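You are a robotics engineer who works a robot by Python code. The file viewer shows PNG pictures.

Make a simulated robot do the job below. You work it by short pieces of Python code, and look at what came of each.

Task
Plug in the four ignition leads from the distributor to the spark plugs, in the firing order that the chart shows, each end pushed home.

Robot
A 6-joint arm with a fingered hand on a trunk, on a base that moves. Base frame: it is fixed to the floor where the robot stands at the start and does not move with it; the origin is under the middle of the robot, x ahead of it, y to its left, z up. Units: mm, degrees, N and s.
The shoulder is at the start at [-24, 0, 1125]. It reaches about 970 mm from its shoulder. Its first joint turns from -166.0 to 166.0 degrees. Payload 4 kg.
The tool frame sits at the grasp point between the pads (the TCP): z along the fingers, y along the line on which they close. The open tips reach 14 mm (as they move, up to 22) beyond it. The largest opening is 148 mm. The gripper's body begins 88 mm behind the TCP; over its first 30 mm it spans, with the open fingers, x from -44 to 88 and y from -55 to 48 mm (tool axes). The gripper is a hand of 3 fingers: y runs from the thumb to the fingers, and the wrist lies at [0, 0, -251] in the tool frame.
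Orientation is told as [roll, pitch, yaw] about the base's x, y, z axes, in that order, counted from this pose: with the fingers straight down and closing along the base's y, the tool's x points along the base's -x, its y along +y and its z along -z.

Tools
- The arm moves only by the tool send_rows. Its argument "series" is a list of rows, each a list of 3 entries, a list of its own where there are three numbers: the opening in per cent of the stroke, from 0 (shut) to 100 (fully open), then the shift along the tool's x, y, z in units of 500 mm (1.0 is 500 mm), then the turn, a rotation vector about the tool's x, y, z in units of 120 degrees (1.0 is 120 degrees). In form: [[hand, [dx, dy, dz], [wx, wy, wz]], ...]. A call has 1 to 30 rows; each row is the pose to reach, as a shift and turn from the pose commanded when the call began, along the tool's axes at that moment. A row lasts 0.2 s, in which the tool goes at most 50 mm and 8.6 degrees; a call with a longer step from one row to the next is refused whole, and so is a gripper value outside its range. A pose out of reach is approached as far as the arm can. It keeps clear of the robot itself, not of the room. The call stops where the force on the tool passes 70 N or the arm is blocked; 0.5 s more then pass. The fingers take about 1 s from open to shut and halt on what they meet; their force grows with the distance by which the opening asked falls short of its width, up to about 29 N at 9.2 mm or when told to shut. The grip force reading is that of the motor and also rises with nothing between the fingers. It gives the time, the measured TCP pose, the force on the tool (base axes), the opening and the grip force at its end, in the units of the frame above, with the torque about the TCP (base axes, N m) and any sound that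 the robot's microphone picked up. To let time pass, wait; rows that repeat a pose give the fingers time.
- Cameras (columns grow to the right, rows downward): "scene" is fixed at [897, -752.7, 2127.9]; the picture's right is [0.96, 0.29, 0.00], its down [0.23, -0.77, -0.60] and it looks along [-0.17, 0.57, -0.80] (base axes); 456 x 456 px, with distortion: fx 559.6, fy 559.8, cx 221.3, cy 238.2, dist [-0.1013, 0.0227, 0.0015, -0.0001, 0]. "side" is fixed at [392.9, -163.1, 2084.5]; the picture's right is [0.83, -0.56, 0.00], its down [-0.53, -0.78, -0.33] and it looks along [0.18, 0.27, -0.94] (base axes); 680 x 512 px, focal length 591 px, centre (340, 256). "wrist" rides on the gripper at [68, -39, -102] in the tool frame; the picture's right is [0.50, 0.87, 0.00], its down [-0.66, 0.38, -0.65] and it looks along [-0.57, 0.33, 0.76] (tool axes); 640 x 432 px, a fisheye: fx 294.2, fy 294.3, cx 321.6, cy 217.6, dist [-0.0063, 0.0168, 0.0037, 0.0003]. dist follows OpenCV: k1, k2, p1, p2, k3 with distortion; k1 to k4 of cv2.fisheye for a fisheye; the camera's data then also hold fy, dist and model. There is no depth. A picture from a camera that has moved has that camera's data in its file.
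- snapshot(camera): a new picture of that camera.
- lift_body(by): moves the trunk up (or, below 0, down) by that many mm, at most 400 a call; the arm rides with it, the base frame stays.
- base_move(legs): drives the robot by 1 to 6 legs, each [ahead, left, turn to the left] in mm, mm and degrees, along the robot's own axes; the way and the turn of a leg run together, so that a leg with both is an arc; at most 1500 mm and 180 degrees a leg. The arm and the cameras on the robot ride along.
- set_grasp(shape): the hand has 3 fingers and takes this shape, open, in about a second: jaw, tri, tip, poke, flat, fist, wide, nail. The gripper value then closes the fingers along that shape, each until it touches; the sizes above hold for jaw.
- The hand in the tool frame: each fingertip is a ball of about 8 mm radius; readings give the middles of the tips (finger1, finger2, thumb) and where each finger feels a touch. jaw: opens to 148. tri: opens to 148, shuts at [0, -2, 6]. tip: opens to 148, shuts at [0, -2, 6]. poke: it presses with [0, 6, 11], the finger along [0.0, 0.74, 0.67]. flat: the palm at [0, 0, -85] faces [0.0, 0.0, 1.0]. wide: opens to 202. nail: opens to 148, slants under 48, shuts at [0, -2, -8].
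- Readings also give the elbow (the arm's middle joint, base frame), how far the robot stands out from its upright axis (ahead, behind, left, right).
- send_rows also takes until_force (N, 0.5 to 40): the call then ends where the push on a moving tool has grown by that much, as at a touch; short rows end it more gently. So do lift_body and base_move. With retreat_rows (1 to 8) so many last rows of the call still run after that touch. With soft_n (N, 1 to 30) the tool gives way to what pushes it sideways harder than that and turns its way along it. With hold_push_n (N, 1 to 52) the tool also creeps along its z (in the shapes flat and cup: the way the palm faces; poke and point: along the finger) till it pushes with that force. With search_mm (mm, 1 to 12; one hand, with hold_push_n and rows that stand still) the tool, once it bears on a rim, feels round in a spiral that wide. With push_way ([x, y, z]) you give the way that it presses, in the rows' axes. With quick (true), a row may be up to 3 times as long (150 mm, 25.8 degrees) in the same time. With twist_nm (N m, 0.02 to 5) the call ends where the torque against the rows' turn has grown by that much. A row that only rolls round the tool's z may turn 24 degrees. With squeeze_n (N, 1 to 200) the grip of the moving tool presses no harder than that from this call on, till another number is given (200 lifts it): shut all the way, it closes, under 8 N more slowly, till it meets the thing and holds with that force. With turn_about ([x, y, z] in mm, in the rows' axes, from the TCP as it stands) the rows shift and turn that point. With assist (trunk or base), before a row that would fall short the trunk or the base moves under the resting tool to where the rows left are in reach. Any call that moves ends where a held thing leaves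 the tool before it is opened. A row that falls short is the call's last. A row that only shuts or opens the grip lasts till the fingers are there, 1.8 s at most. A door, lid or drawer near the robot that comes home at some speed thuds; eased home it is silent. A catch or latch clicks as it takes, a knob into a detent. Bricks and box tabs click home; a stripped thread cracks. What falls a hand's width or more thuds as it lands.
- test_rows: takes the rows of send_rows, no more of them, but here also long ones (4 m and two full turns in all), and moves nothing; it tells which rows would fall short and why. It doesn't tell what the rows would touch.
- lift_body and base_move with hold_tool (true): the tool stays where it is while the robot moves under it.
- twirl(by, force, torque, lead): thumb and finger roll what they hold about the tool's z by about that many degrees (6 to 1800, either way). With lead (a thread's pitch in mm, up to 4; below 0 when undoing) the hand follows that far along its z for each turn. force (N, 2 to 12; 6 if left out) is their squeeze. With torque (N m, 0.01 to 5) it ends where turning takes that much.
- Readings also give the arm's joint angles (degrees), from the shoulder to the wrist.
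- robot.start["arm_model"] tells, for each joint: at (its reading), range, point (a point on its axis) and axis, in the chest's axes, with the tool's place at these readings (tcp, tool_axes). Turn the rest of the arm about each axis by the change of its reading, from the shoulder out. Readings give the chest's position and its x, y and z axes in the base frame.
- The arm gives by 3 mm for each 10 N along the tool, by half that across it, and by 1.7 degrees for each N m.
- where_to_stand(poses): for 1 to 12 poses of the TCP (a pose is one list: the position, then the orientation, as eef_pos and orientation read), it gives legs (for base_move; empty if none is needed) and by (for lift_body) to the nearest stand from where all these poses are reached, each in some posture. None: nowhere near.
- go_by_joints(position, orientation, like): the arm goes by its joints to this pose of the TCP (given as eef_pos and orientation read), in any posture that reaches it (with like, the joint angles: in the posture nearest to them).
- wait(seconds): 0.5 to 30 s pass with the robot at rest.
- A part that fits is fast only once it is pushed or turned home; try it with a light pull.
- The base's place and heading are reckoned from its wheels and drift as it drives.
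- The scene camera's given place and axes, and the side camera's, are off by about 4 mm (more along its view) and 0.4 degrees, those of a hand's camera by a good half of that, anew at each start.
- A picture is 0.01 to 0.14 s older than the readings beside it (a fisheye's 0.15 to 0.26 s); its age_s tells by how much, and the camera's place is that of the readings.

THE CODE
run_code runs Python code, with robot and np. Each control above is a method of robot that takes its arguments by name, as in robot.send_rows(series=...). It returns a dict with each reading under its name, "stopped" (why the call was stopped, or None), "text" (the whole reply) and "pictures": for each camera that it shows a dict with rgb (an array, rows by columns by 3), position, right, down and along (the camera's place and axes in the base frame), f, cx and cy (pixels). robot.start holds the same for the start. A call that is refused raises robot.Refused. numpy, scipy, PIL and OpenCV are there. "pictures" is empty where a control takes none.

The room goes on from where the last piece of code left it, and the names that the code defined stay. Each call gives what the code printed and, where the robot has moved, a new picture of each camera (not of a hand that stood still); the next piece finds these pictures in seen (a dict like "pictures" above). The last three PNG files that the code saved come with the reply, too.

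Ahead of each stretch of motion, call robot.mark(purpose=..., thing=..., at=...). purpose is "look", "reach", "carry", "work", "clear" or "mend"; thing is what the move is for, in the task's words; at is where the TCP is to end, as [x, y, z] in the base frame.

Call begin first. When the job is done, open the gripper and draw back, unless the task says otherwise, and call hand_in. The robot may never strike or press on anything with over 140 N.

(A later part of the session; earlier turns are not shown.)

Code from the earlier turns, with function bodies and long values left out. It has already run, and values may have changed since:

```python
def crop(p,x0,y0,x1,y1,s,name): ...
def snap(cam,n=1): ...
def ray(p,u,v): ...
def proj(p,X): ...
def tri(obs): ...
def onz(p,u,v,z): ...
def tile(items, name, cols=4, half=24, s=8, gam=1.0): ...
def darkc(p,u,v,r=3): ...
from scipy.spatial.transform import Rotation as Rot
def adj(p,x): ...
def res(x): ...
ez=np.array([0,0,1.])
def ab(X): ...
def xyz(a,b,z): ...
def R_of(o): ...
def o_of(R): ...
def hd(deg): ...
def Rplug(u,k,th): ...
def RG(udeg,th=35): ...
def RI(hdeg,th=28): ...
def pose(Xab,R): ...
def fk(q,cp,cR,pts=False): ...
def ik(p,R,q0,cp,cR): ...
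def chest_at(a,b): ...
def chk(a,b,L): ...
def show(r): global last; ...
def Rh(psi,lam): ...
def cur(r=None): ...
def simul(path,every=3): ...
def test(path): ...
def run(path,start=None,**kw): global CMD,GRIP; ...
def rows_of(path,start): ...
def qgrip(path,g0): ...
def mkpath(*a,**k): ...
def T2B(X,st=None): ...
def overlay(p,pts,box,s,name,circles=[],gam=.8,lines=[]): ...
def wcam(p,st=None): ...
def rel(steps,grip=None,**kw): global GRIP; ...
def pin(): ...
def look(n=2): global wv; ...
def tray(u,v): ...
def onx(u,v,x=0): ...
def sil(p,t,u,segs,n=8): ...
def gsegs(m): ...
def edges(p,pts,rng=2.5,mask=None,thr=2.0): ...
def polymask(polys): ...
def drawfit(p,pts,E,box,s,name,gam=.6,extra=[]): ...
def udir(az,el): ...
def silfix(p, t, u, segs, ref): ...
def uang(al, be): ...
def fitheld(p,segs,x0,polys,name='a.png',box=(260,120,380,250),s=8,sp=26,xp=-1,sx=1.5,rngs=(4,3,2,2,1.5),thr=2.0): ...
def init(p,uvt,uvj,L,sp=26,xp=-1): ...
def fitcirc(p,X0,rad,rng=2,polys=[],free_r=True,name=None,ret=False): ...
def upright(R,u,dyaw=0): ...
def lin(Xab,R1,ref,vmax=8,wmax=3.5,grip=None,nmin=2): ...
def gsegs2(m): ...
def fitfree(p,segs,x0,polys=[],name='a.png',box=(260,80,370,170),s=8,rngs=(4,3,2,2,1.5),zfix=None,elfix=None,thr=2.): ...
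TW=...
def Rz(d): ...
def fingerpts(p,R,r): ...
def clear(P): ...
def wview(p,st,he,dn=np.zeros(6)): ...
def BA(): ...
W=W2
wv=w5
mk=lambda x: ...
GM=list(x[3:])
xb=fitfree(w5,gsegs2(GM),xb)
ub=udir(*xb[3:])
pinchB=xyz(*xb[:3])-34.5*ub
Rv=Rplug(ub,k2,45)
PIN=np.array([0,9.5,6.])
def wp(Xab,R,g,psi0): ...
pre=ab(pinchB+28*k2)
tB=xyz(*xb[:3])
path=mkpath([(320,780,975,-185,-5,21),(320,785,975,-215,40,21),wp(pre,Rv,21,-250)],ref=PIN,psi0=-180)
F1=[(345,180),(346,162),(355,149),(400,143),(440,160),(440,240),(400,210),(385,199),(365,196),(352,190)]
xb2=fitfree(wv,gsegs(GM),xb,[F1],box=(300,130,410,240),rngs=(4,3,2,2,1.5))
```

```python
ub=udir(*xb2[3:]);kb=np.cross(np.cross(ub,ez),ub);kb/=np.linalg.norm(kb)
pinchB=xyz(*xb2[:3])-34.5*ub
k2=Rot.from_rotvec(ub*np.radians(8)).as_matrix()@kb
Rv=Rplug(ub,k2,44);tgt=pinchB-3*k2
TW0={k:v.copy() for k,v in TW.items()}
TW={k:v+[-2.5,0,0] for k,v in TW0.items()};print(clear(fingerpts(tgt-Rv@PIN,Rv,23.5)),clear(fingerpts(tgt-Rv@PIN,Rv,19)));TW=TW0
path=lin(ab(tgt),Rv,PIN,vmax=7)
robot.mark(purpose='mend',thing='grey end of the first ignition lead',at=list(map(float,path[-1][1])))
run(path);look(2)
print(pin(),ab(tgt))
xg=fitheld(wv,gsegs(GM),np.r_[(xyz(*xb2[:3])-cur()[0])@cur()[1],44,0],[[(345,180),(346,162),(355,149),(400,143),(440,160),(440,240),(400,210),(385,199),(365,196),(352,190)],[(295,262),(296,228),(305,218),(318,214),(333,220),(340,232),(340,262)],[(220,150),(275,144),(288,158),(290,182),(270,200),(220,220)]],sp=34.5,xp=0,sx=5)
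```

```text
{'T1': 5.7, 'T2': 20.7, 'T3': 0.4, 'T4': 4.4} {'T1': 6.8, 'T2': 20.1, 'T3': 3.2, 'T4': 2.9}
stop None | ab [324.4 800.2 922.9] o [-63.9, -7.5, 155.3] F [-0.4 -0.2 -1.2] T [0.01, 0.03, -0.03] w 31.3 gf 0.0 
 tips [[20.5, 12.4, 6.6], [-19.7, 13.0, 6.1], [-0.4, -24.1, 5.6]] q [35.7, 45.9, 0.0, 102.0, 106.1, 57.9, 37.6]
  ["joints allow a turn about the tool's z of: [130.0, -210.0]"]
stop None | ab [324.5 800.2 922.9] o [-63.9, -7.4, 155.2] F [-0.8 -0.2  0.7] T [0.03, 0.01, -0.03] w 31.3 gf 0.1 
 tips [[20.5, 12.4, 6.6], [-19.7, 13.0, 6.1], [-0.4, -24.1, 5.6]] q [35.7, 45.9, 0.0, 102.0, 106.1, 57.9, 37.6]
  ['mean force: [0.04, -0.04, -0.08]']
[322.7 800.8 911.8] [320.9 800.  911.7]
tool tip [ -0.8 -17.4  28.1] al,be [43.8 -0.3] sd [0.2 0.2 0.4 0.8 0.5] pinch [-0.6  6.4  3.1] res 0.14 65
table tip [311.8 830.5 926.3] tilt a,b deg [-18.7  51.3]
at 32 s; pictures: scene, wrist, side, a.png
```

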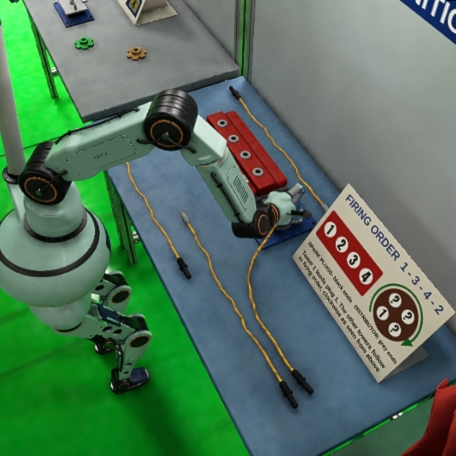

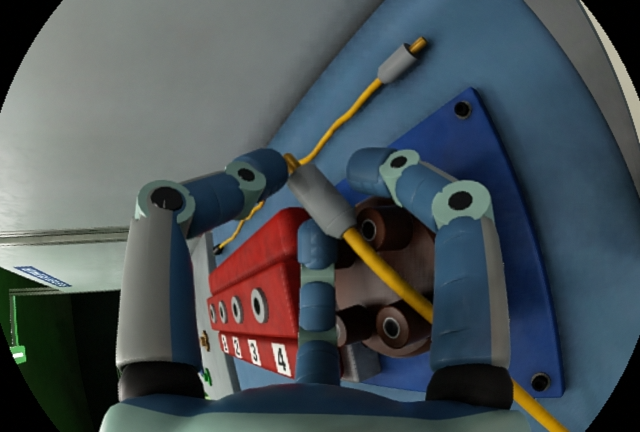

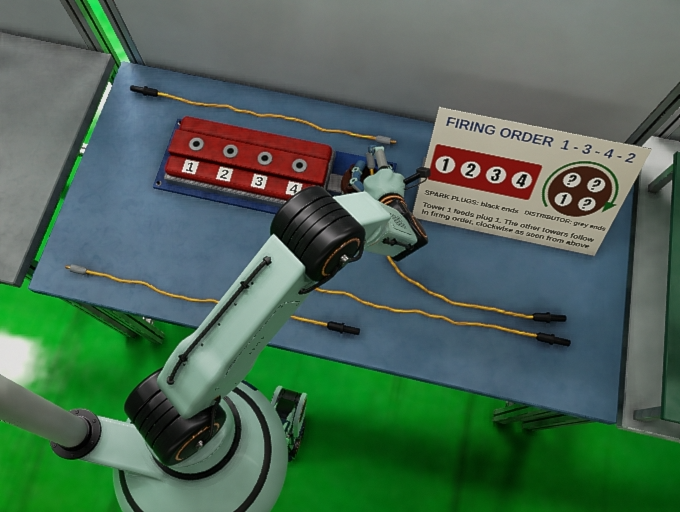

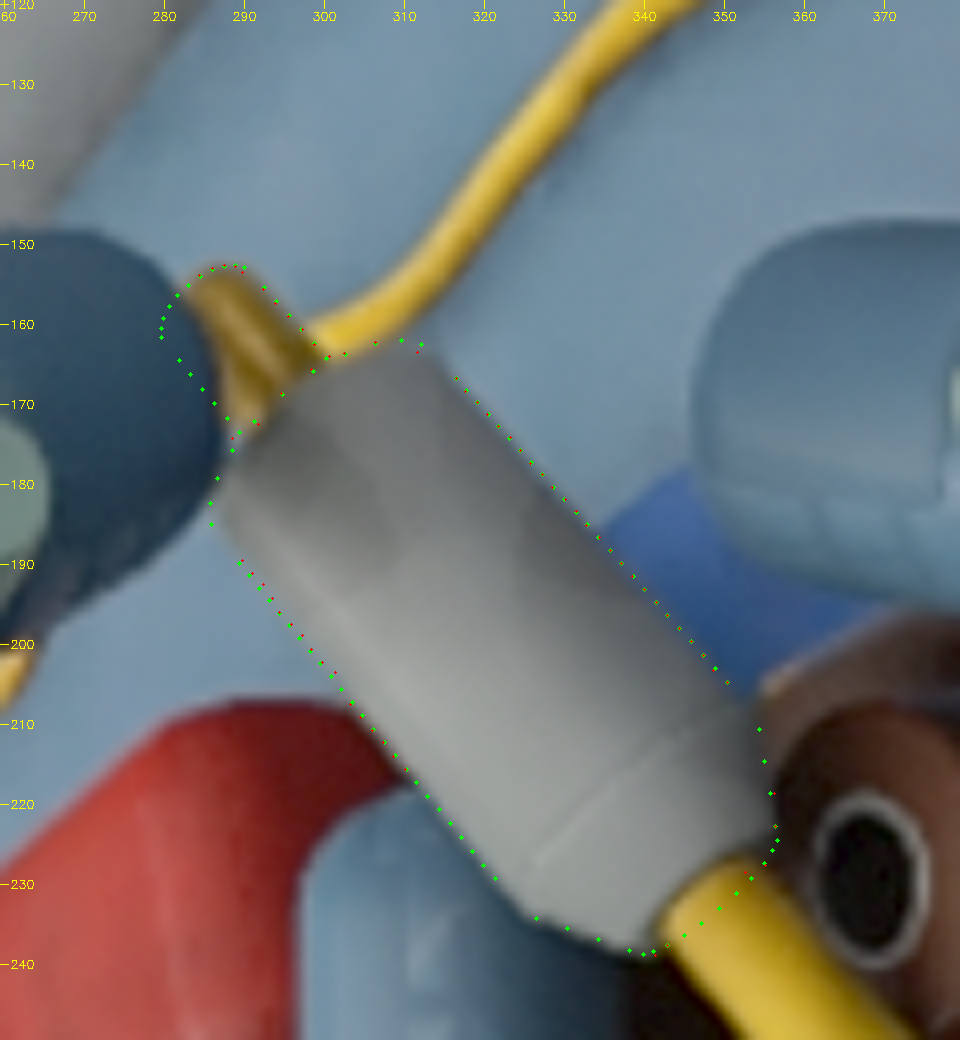

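```python
d=ab(-2*ub)
rel([d,d,d],grip=13)
look(2)
overlay(wv,[],(220,70,440,290),5,'a.png',circles=[(X,8) for X in T2B(last['fingertips'])])
```

```text
stop None | ab [324.8 799.1 923.1] o [-63.9, -7.4, 155.2] F [ 0.8  0.5 -1.4] T [-0.01, 0.01, -0.02] w 19.7 gf 6.5 
 tips [[13.1, 6.6, 3.9], [-13.9, 7.7, 5.0], [0.2, -14.1, 3.7]] q [35.9, 45.8, 0.0, 102.3, 106.1, 58.1, 37.4]
  ['mean force: [0.25, -0.08, -0.12]', 'touch: [[7.9, 6.0, 3.7], [-9.0, 6.3, 4.5], [-1.4, -8.5, 7.6]]', "joints allow a turn about the tool's z of: [130.0, -210.0]"]
stop None | ab [324.8 799.1 923.1] o [-63.9, -7.4, 155.2] F [ 0.1 -0.6 -0.7] T [-0.02, 0.0, 0.02] w 19.1 gf 2.1 
 tips [[13.5, 7.9, 4.5], [-15.2, 7.7, 4.6], [1.0, -13.8, 4.7]] q [35.9, 45.8, 0.0, 102.3, 106.1, 58.1, 37.4]
  ['mean force: [0.34, 0.33, 0.03]', 'touch: [[7.7, 5.9, 4.6], [-9.0, 7.1, 4.1], [-1.1, -9.0, 9.3]]']
at 36 s; pictures: scene, wrist, side, a.png
```

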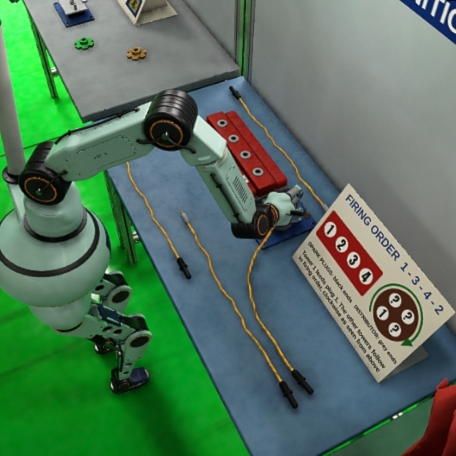

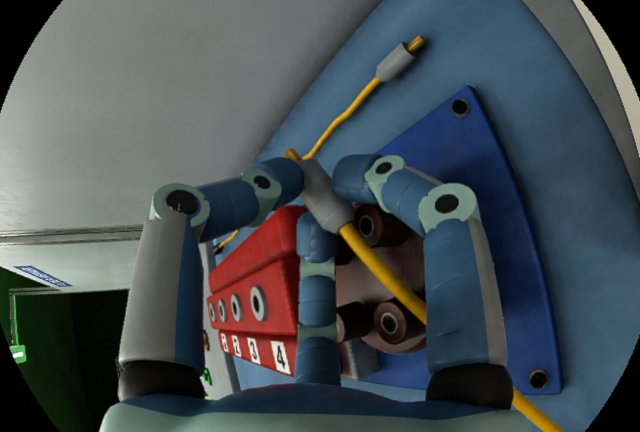

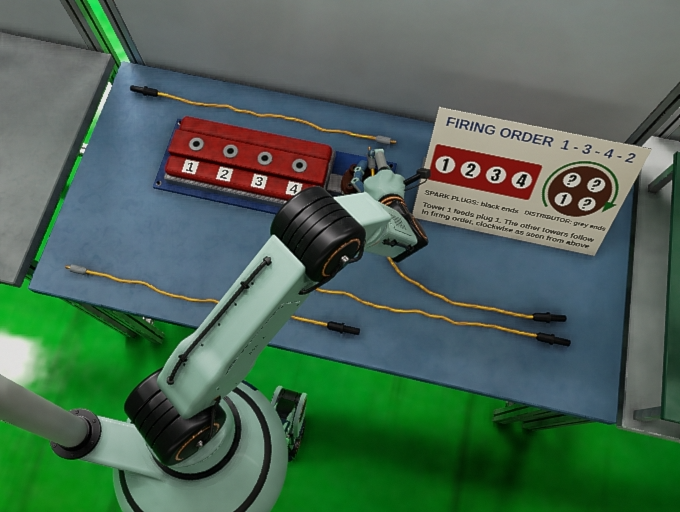

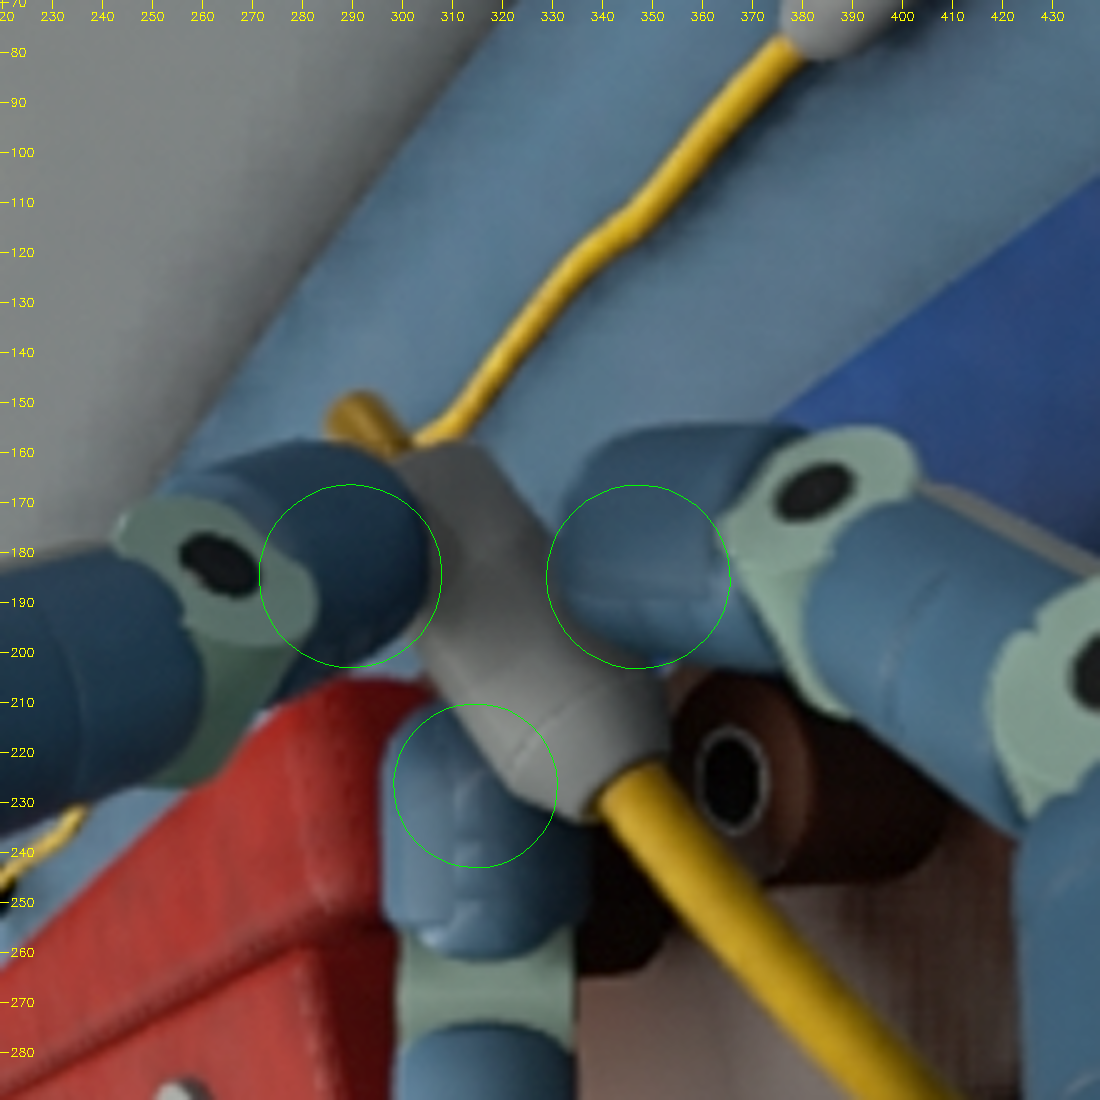

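```python
rel([(0,0,0),(0,0,0)],grip=9.5)
look(2)
overlay(wv,[],(220,70,440,290),5,'a.png',circles=[(X,8) for X in T2B(last['fingertips'])])
```

```text
stop None | ab [324.8 799.1 923.1] o [-63.9, -7.4, 155.2] F [-0.7 -0.2  0.8] T [0.0, 0.0, 0.01] w 18.6 gf 15.1 
 tips [[13.6, 5.9, 3.6], [-12.5, 7.1, 2.9], [-0.2, -12.3, 4.3]] q [35.9, 45.8, 0.0, 102.3, 106.1, 58.1, 37.4]
  ['mean force: [0.04, 0.01, 0.05]', 'touch: [[8.0, 5.6, 4.2], [-8.0, 6.7, 4.6], [-0.3, -7.0, 7.1]]', "joints allow a turn about the tool's z of: [130.0, -210.0]"]
stop None | ab [324.8 799.1 923.1] o [-63.9, -7.4, 155.2] F [-0.2  0.6  0.7] T [0.02, -0.02, -0.01] w 18.1 gf 12.9 
 tips [[13.6, 5.9, 3.6], [-14.1, 6.6, 4.7], [-0.1, -12.1, 4.8]] q [35.9, 45.8, 0.0, 102.3, 106.1, 58.1, 37.4]
  ['mean force: [0.09, 0.19, -0.19]', 'touch: [[7.7, 5.5, 4.6], [-8.1, 6.8, 4.9], [-1.1, -6.3, 6.2]]']
at 41 s; pictures: scene, wrist, side, a.png
```

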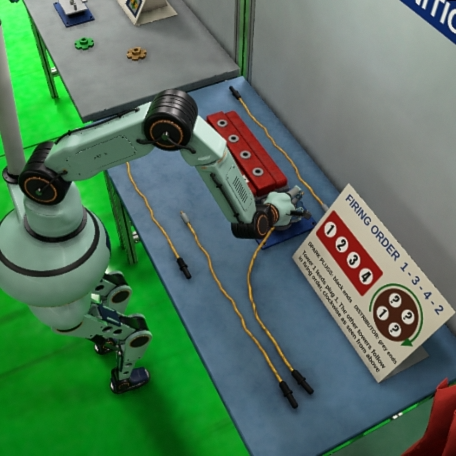

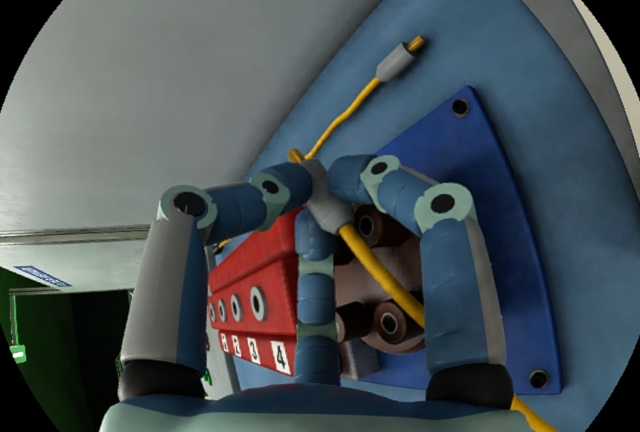

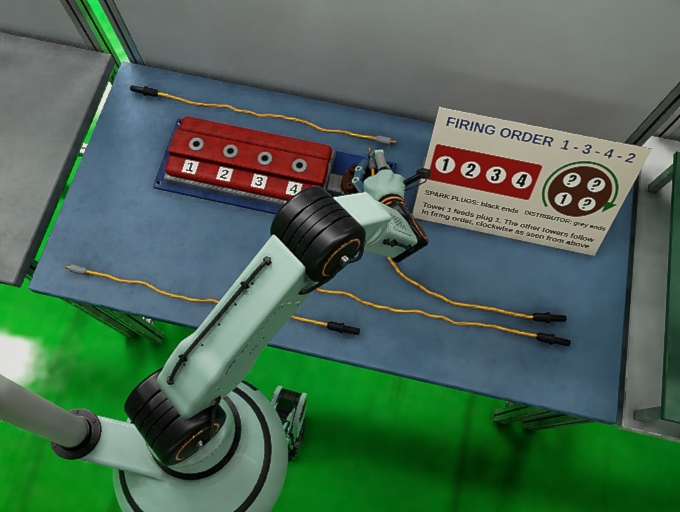

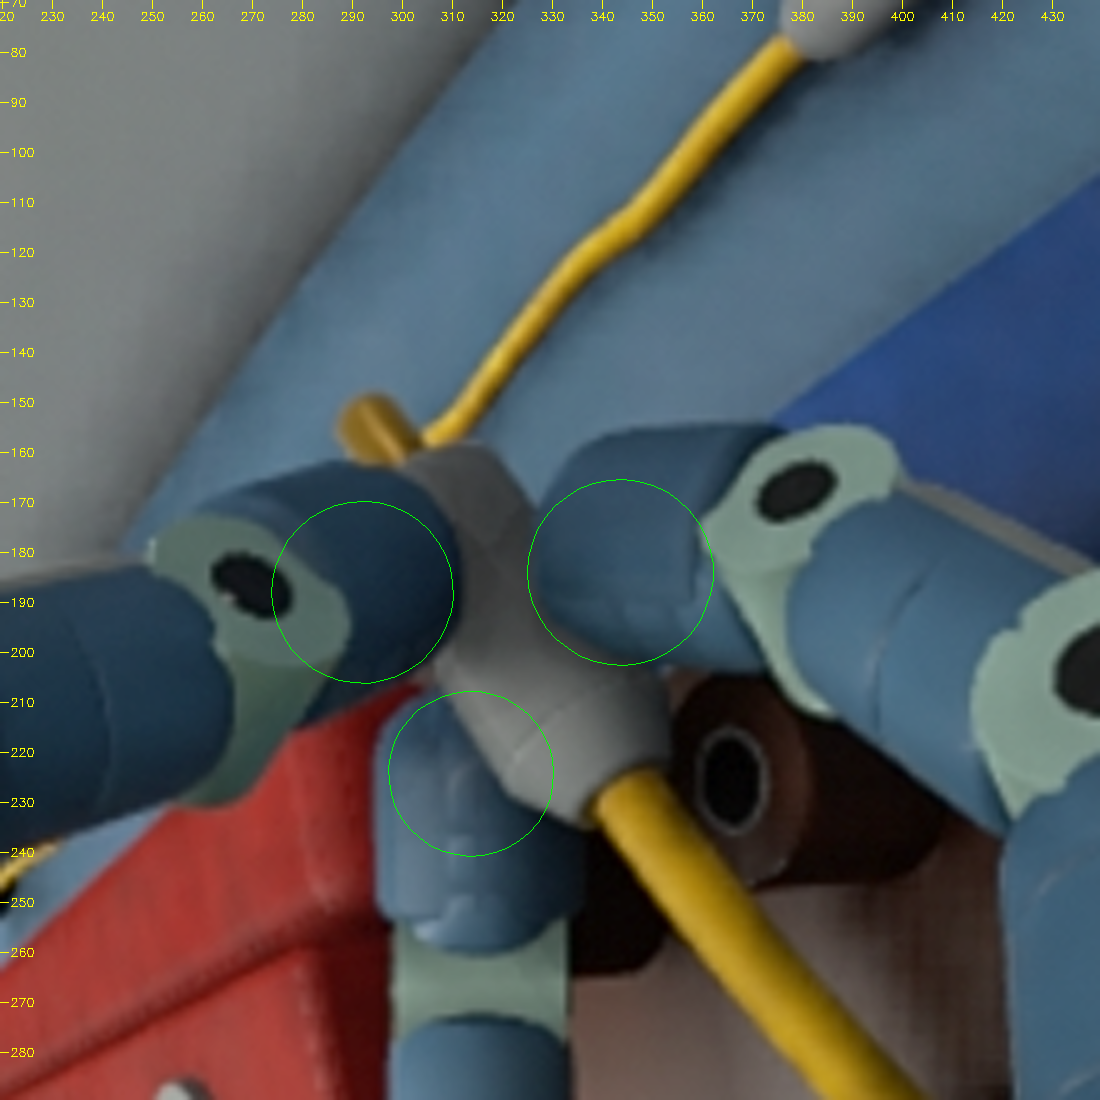

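```python
TIP=np.array([-.5,-16,31.])
t0=ab(T2B(TIP))[0];print(t0)
path=mkpath([(318,822,957,-240,45,9.5),(328,795,945,-215,0,9.5),(333.5,785,917,-203,-41,9.5)],ref=TIP,psi0=-250,wmax=6.5)
simul(path)
robot.mark(purpose='carry',thing='grey end of the first ignition lead',at=list(map(float,path[-1][1])))
run(path);look(3)
overlay(wv,[xyz(*t) for t in TW.values()],(200,70,420,290),5,'a.png',gam=.6)
```

```text
[311.3 831.3 923.9]
0 [327. 798. 931.] [ 36.  44.   0. 102. 102.  55.  40.] 0.0
3 [335. 794. 967.] [34. 36.  0. 96. 74. 45. 61.] 0.0
6 [341. 790. 974.] [31. 37.  0. 84. 42. 50. 85.] 0.0
9 [343. 787. 977.] [26. 39.  0. 73. 18. 59. 97.] 0.0
12 [340. 786. 975.] [ 19.  43.   0.  65.  -2.  66. 106.] 0.0
15 [334. 787. 967.] [ 12.  47.   0.  61. -21.  73. 114.] 0.0
18 [327. 788. 953.] [  5.  52.   0.  58. -37.  79. 122.] 0.0
19 [326. 789. 951.] [  5.  53.   0.  58. -38.  80. 122.] 0.0
rows 20 max joint step 11.8
stop None | ab [325.9 788.8 950.8] o [40.6, 0.5, -159.9] F [-0.3 -0.7 -0.7] T [0.03, -0.01, -0.01] w 17.4 gf 10.4 
 tips [[13.1, 7.6, 4.6], [-14.1, 7.5, 5.0], [-0.1, -12.1, 4.8]] q [4.7, 53.1, 0.0, 58.4, -38.3, 79.1, 122.9]
  ['touch: [[7.9, 7.1, 3.6], [-7.4, 8.4, 4.7], [-1.5, -5.2, 8.8]]', "joints allow a turn about the tool's z of: [50.0, -290.0]"]
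stop None | ab [326.  788.6 950.7] o [40.6, 0.3, -159.9] F [ 0.2  0.4 -1.2] T [0.05, -0.02, 0.01] w 17.5 gf 12.1 
 tips [[13.2, 7.6, 4.4], [-12.6, 8.4, 4.7], [0.9, -11.0, 3.9]] q [4.8, 53.1, 0.0, 58.4, -38.2, 79.1, 122.9]
  ['mean force: [-0.12, 0.1, -0.52]', 'touch: [[7.7, 7.4, 3.6], [-8.9, 8.1, 5.1], [0.1, -7.1, 7.3]]']
at 48 s; pictures: scene, wrist, side, a.png
```

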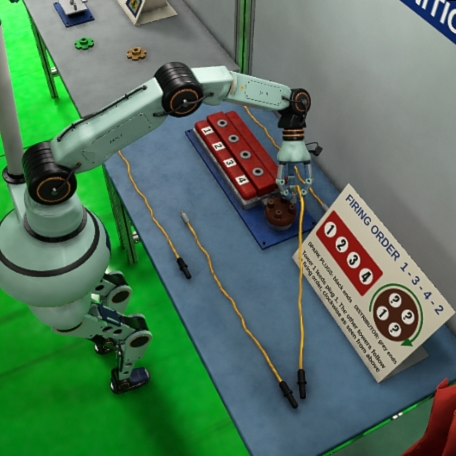

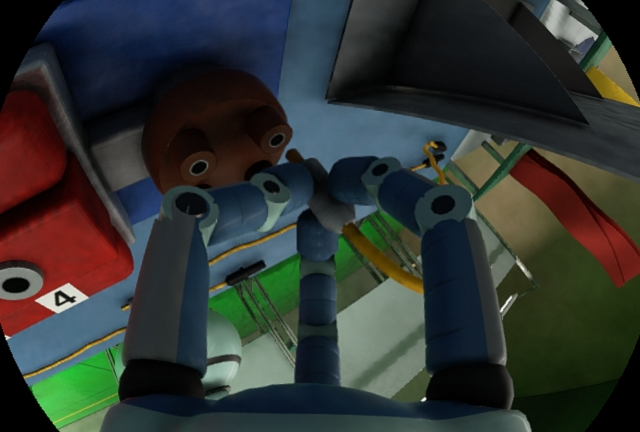

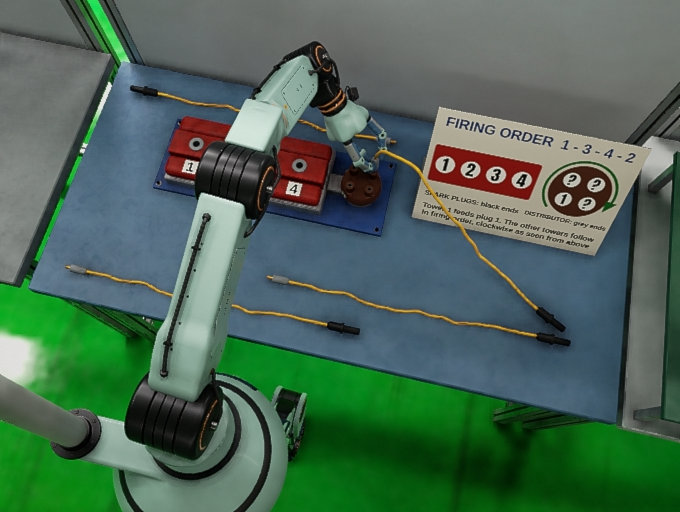

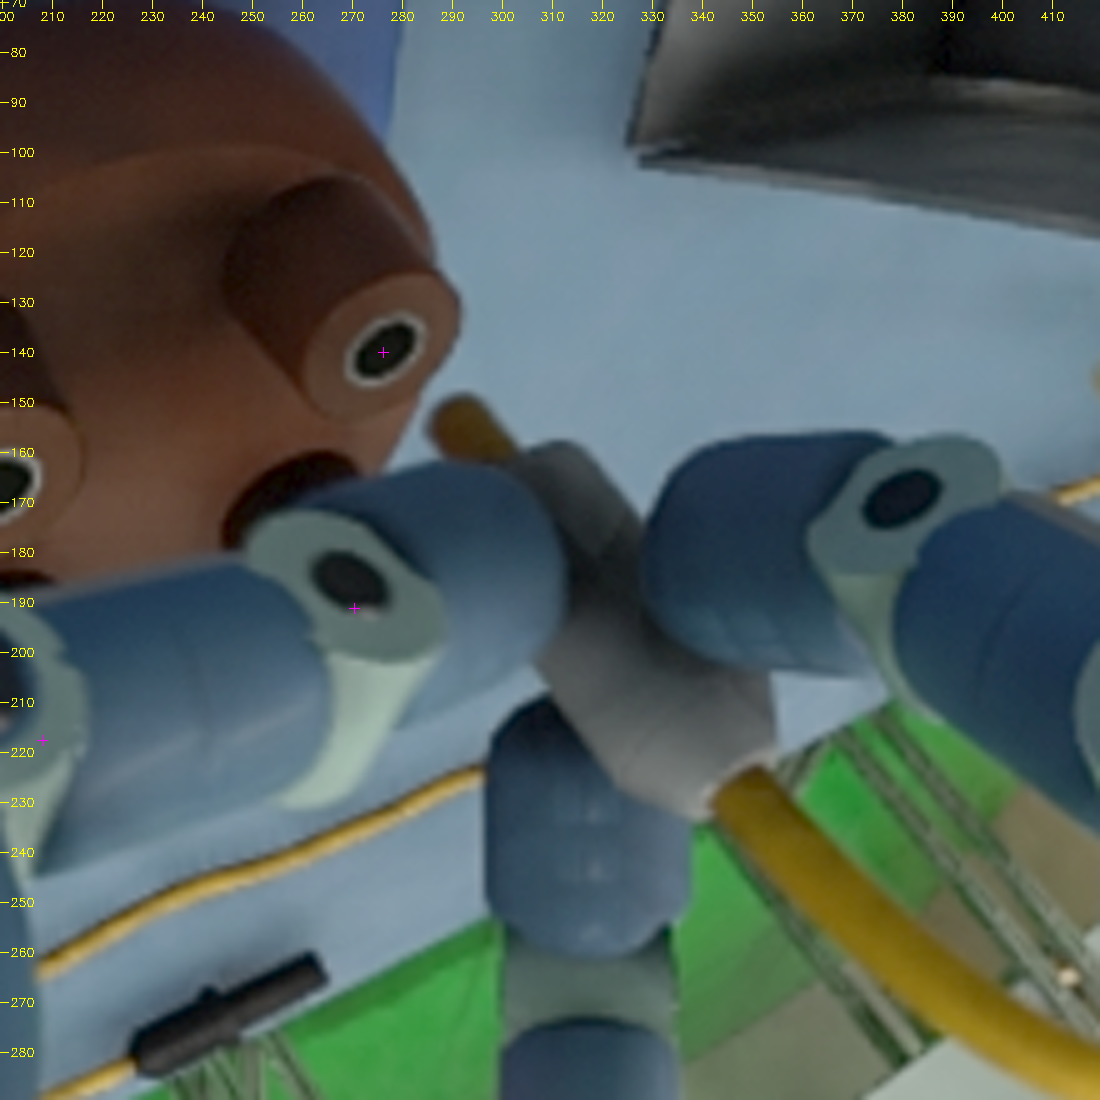

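```python
TH=[(240,172),(262,168),(280,161.5),(296,159.5),(306,165),(313.5,178),(314,192),(309,202),(295,212),(240,235)]
F1=[(326,184),(329,171),(338,160),(352,154),(400,152),(400,215),(372,207),(350,205),(336,200),(329,193)]
def tipfree(segs):return segs
xg=fitheld(wv,gsegs(GM),[-.5,-16,31,41,0],[TH,F1],sp=36,xp=0,sx=1.5)
c4=fitcirc(wv,TW['T4'],3.7,1.5);c3=fitcirc(wv,TW['T3'],3.7,1.5);print(c4,c3,np.linalg.norm(c4[0]-c3[0]),fitcirc(wv,TW['T4'],10,1.5))
```

```text
tool tip [  0.2 -15.7  32.6] al,be [39.8  0.4] sd [0.2 0.1 0.3 0.6 0.5] pinch [-0.1  7.3  5. ] res 0.2 58
table tip [334.8 785.3 915.7] tilt a,b deg [1.1 0.3]
(array([334.2, 784.5, 902.6]), np.float64(3.592858570935171)) (array([289.8, 783.9, 902.4]), np.float64(3.686696898571555)) 44.41158360609641 (array([333.8, 784.7, 902.6]), np.float64(10.127190015925104))
at 48 s; pictures: a.png
```

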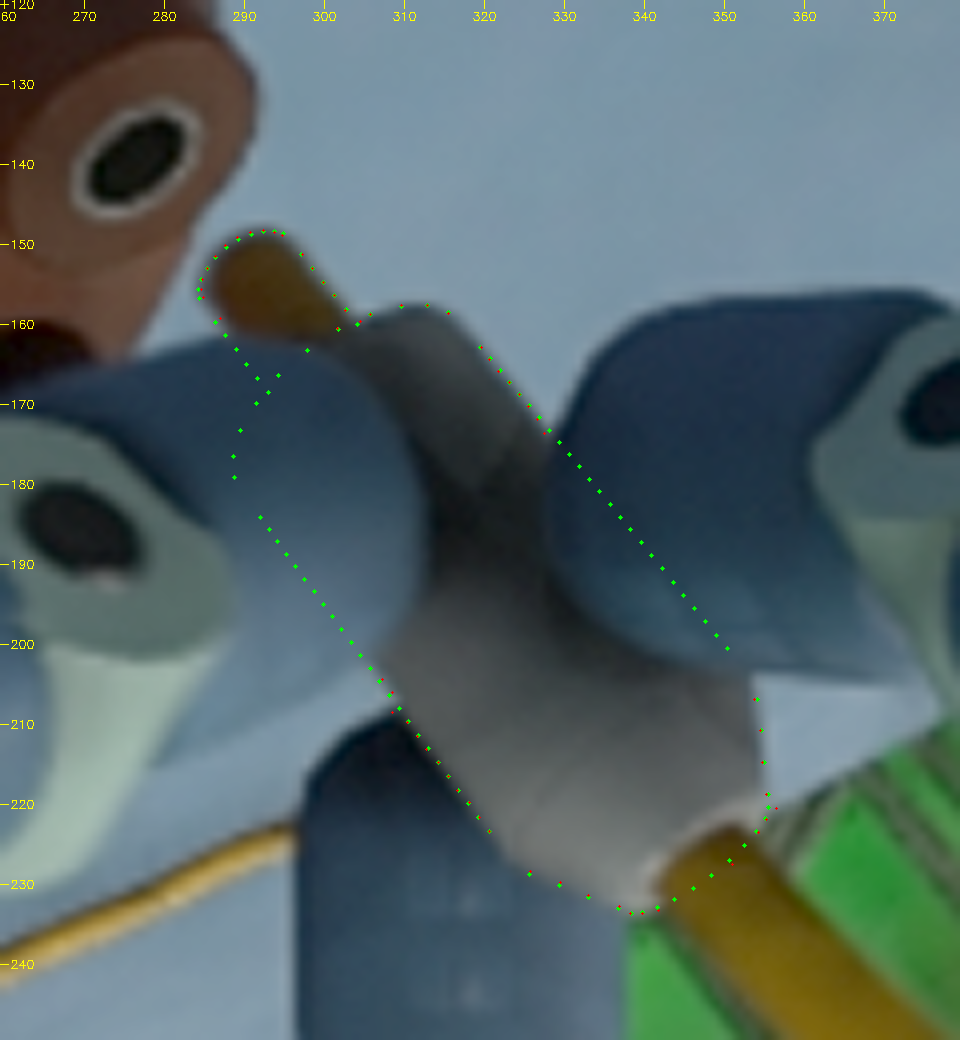

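```python
def tipnow():return ab(T2B(xg[:3]))[0]
robot.mark(purpose='work',thing='grey end of the first ignition lead',at=list(map(float,cur()[0]+xyz(-.8,-.7,-27))))
rel([(-.8,-.7,-z) for z in [4,8,11]+list(np.arange(12.2,27.5,1.25))],until_force=7)
print(tipnow());look(3);print(tipnow())
overlay(wv,[xyz(*t) for t in TW.values()],(220,90,400,270),6,'a.png',gam=.6)
```

```text
stop stopped in row 15: the force on the tool changed by as much as was asked; the commanded pose now lies on the row's line, as far along as the tool got | ab [324.  787.5 930.9] o [40.6, 0.4, -160.0] F [0.2 0.2 0.9] T [0.03, 0.0, 0.0] w 17.9 gf 12.9 
 tips [[13.3, 7.1, 4.0], [-12.8, 8.0, 3.8], [-0.1, -11.3, 4.1]] q [4.6, 54.7, 0.0, 58.6, -38.5, 77.7, 124.1]
  ['touch: [[7.9, 7.6, 4.0], [-8.4, 7.7, 3.6], [0.5, -5.8, 7.7]]', "joints allow a turn about the tool's z of: [40.0, -290.0]", "stopped in row 15: the force on the tool changed by as much as was asked; the commanded pose now lies on the row's line, as far along as the tool got"]
[332.8 784.2 895.9]
stop None | ab [324.3 787.4 930.8] o [40.6, 0.4, -160.0] F [-0.7  1.2  3. ] T [0.05, 0.01, 0.01] w 17.8 gf 12.7 
 tips [[13.3, 7.1, 4.0], [-12.8, 8.0, 3.8], [-0.1, -11.3, 4.1]] q [4.7, 54.7, 0.0, 58.7, -38.5, 77.6, 124.1]
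  ['mean force: [-0.11, 0.53, 2.08]', 'touch: [[8.0, 8.3, 4.0], [-7.5, 8.1, 4.0], [0.1, -5.9, 8.5]]']
[333.1 784.1 895.8]
at 53 s; pictures: scene, wrist, side, a.png
```

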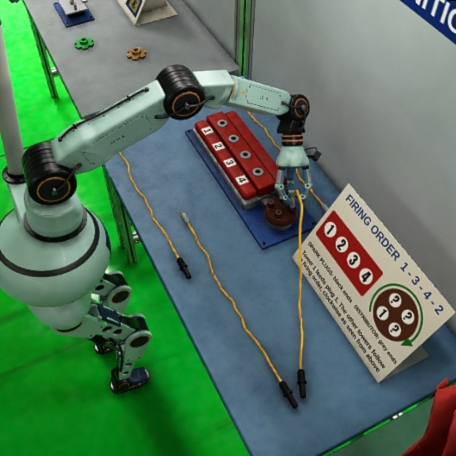

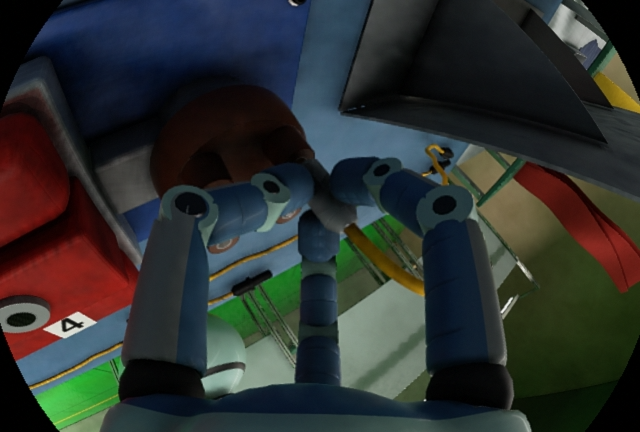

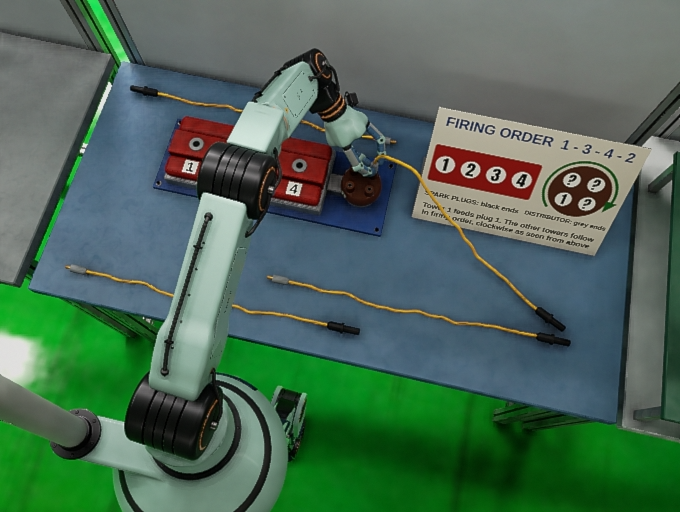

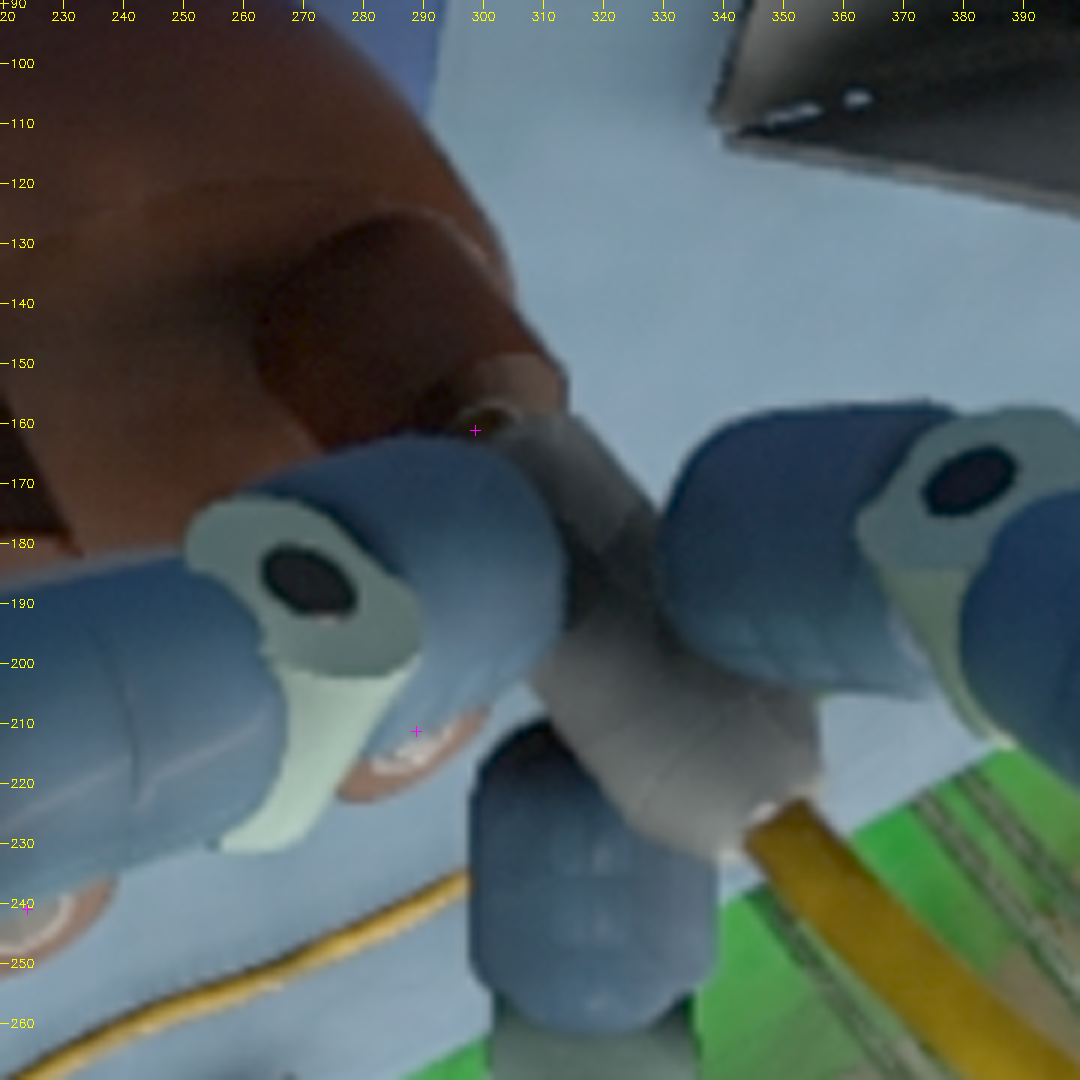

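```python
rel([(0,0,-z) for z in np.arange(1.5,14.1,1.25)],until_force=22)
print(tipnow());look(3);print(tipnow())
overlay(wv,[xyz(*t) for t in TW.values()],(220,90,400,270),6,'a.png',gam=.6)
```

```text
stop None | ab [323.9 788.6 921.7] o [40.9, 0.4, -159.8] F [-1.3  1.2 14.6] T [-0.11, -0.05, -0.01] w 18.5 gf 14.4 
 tips [[12.8, 10.4, 3.7], [-12.6, 10.5, 3.6], [-0.4, -10.2, 2.9]] q [4.5, 55.9, 0.0, 58.0, -38.9, 77.6, 124.6]
  ['touch: [[7.5, 9.8, 4.3], [-8.2, 9.5, 4.8], [0.1, -4.8, 7.9]]', "joints allow a turn about the tool's z of: [40.0, -290.0]", 'heard: snap']
[332.8 785.3 886.8]
stop None | ab [323.9 788.6 921.6] o [40.9, 0.4, -159.8] F [-0.3  0.7 14. ] T [-0.11, -0.02, -0.01] w 18.8 gf 15.2 
 tips [[12.8, 10.4, 3.7], [-12.6, 10.5, 3.6], [-0.4, -10.2, 2.9]] q [4.5, 55.9, 0.0, 58.0, -38.9, 77.6, 124.6]
  ['mean force: [-0.03, 1.34, 14.02]', 'touch: [[8.0, 10.7, 4.2], [-7.7, 10.2, 4.7], [-0.3, -5.2, 7.5]]']
[332.8 785.3 886.7]
at 56 s; pictures: scene, wrist, side, a.png
```

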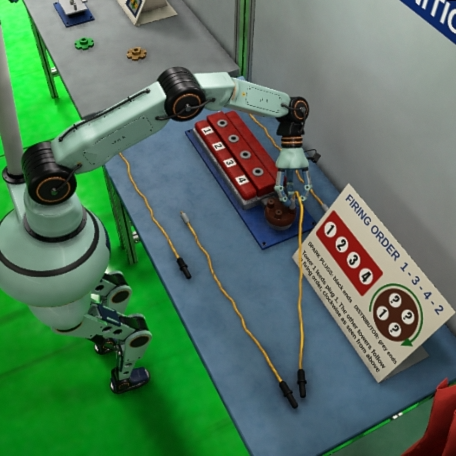

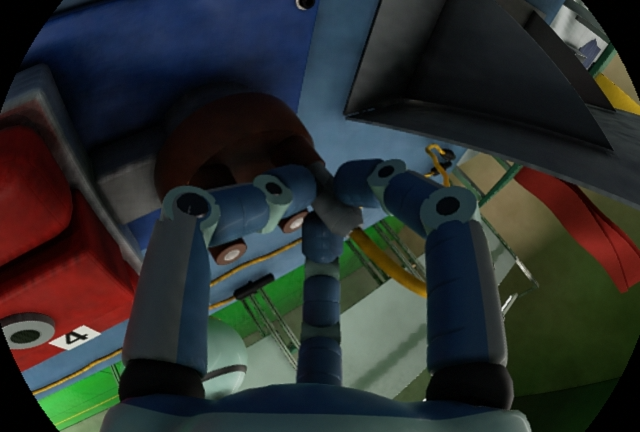

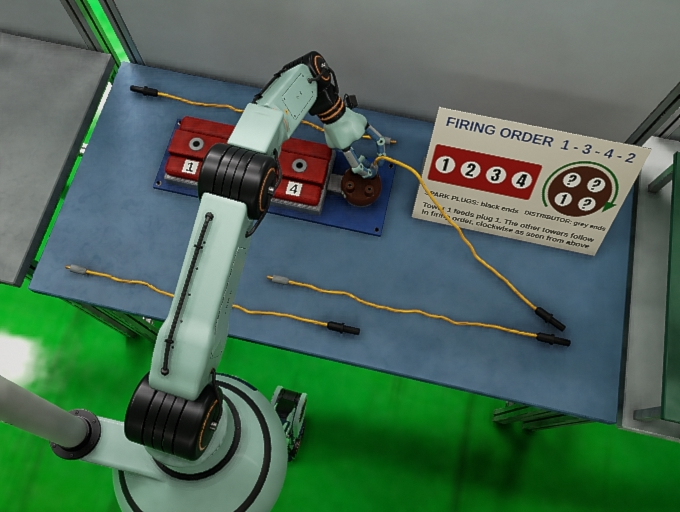

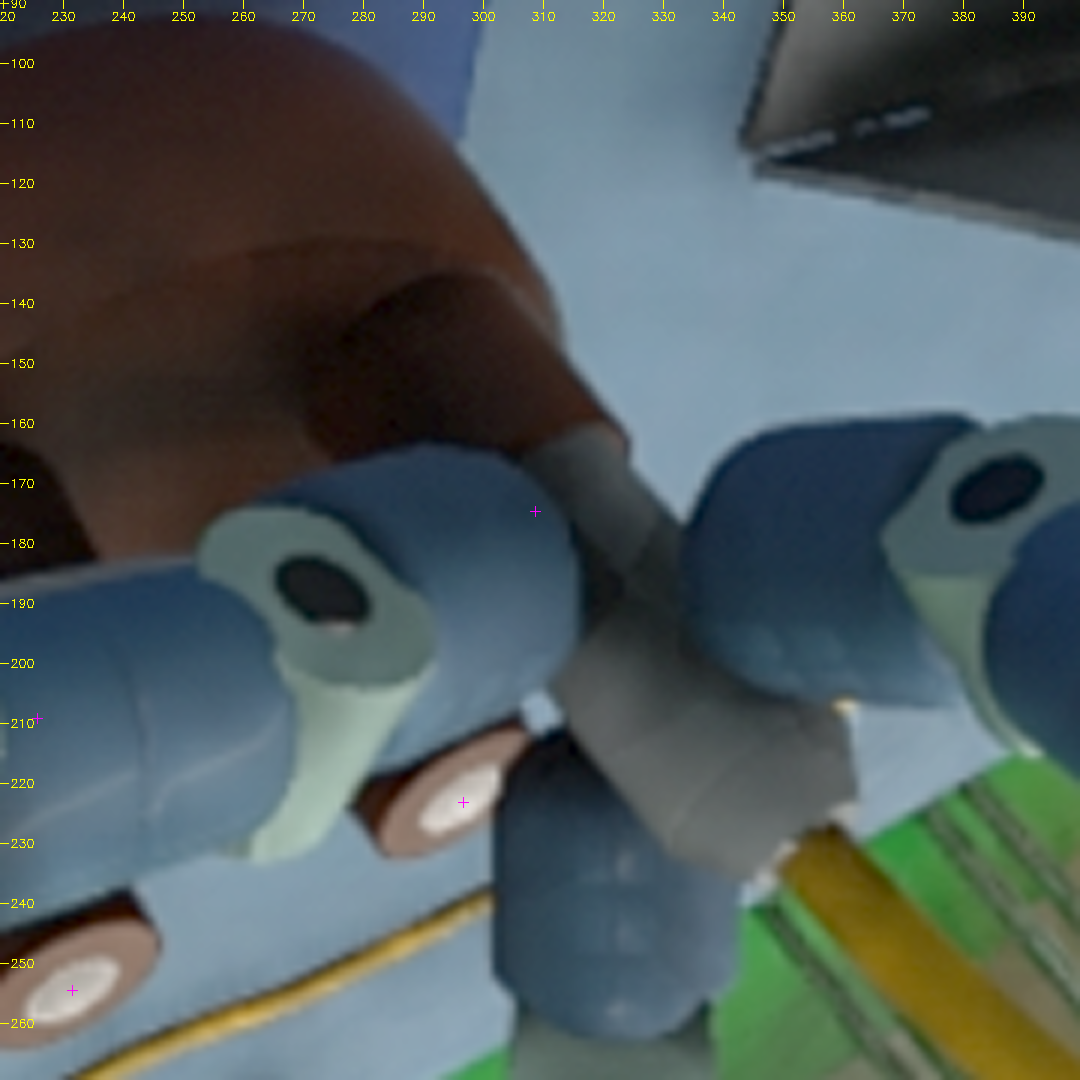

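```python
rel([(0,0,z) for z in(4,7.5,9.2,10.3,10.3,10.3)])
print(tipnow())
```

```text
stop None | ab [325.8 787.4 926.3] o [40.7, 0.1, -159.9] F [-1.7  0.7 -3.5] T [0.09, -0.05, 0.05] w 17.6 gf 11.5 
 tips [[12.6, 6.9, 4.1], [-12.7, 6.9, 3.5], [0.5, -11.9, 3.7]] q [4.7, 55.2, 0.0, 58.5, -38.5, 77.5, 124.1]
  ['mean force: [0.02, 0.94, -3.77]', 'touch: [[7.9, 7.0, 4.6], [-7.2, 8.8, 4.0], [0.0, -7.1, 8.0]]', "joints allow a turn about the tool's z of: [40.0, -290.0]"]
[334.5 783.9 891.3]
at 58 s; pictures: scene, wrist, side
```

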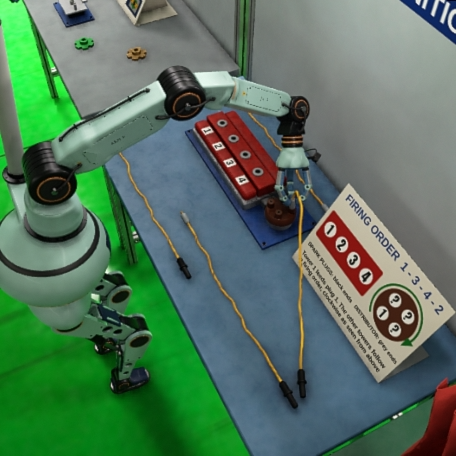

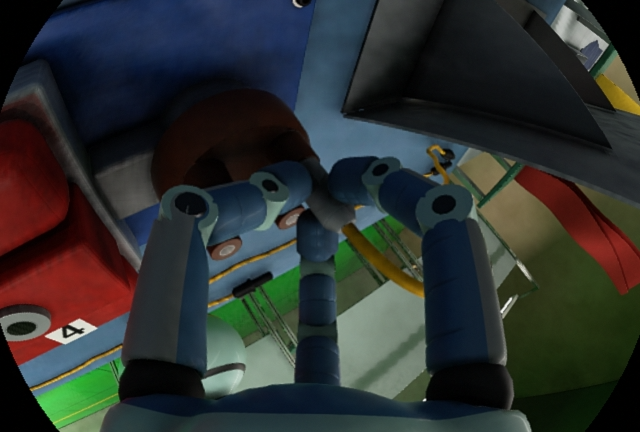

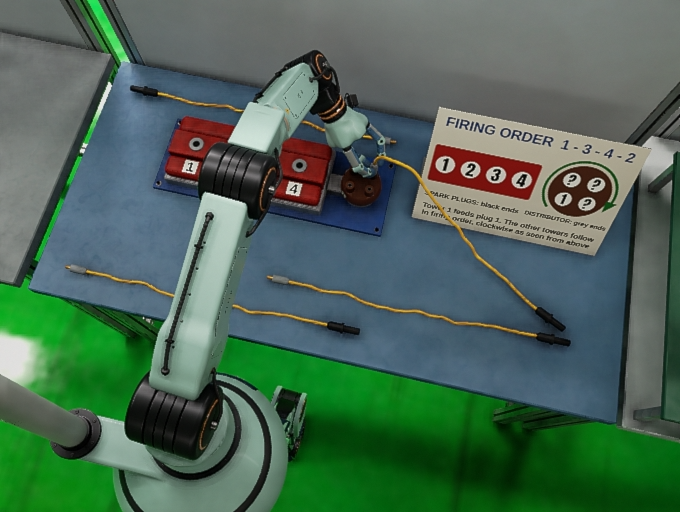

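```python
PIN=np.array([0,8.5,6.])
def release(g=18,back=32,dz=-1.5):
    p,R=cur();z=ab(R[:,2]);d0=np.array([0,0,dz])
    return rel([d0,d0-z*2,d0-z*10,d0-z*22,d0-z*back],grip=g)
robot.mark(purpose='clear',thing='grey end of the first ignition lead',at=list(map(float,cur()[0]-cur()[1][:,2]*32)))
release()
path=mkpath([(275,770,990,-198,-25,18),(215,610,945,-185,25,18),(189.5,514.8,852,-180,55,18)],ref=PIN,psi0=-200)
simul(path,4)
robot.mark(purpose='reach',thing='grey end of the second ignition lead',at=list(map(float,path[-1][1]-[0,0,24])))
run(path);look(2)
F1o=[(338,184),(341,165),(352,152),(400,145),(440,160),(440,240),(400,212),(385,203),(360,200),(345,194)]
F2o=[(294,262),(295,226),(304,214),(318,210),(333,216),(341,230),(341,262)]
THo=[(220,155),(275,148),(290,158),(296,182),(275,204),(220,225)]
xc=fitfree(wv,gsegs(GM),[*ab(W['Cgt']),180.5,0],[F1o],box=(280,120,420,250),s=7,zfix=827.3,elfix=0,rngs=(5,4,3,2,1.5))
```

```text
stop None | ab [305.2 796.4 950. ] o [40.8, 0.1, -159.9] F [ 0.9 -0.3  0.7] T [-0.02, 0.0, 0.03] w 27.0 gf 0.1 
 tips [[17.2, 10.0, 5.6], [-18.0, 9.8, 6.0], [0.8, -21.1, 5.9]] q [3.0, 54.7, 0.0, 55.3, -37.8, 81.5, 123.1]
  ["joints allow a turn about the tool's z of: [50.0, -290.0]"]
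0 [296. 793. 962.] [  3.  51.   0.  60. -35.  79. 122.] 0.0
4 [245. 739. 990.] [  8.  30.   0.  86. -12.  58. 104.] 0.0
8 [218. 646. 967.] [ 20.  21.   0. 109.  23.  48.  62.] 0.0
12 [198. 558. 914.] [ 33.  31.   0. 119.  46.  59.  22.] 0.0
15 [190. 515. 862.] [ 39.  44.   0. 118.  49.  66.   7.] 0.0
rows 16 max joint step 12.0
stop None | ab [188.1 514.4 860.8] o [-55.4, 0.2, -137.0] F [ 0.  -0.6  0. ] T [0.01, 0.02, 0.0] w 27.7 gf 0.0 
 tips [[18.9, 10.5, 5.7], [-18.0, 9.8, 6.0], [0.8, -21.1, 5.9]] q [38.9, 44.7, 0.0, 117.6, 49.4, 66.4, 6.7]
  ["joints allow a turn about the tool's z of: [160.0, -180.0]"]
stop None | ab [187.8 514.1 861. ] o [-55.3, 0.1, -137.0] F [0.1 0.1 0. ] T [0.0, -0.01, 0.02] w 27.7 gf 0.0 
 tips [[18.9, 10.5, 5.7], [-18.0, 9.8, 6.0], [0.8, -21.1, 5.9]] q [38.8, 44.6, 0.0, 117.7, 49.4, 66.3, 6.8]
  ['mean force: [-0.36, 0.24, 0.1]']
tip [151.  515.1 827.3] az,el [180.4  -0. ] res 0.22 69
at 64 s; pictures: scene, wrist, side, a.png
```

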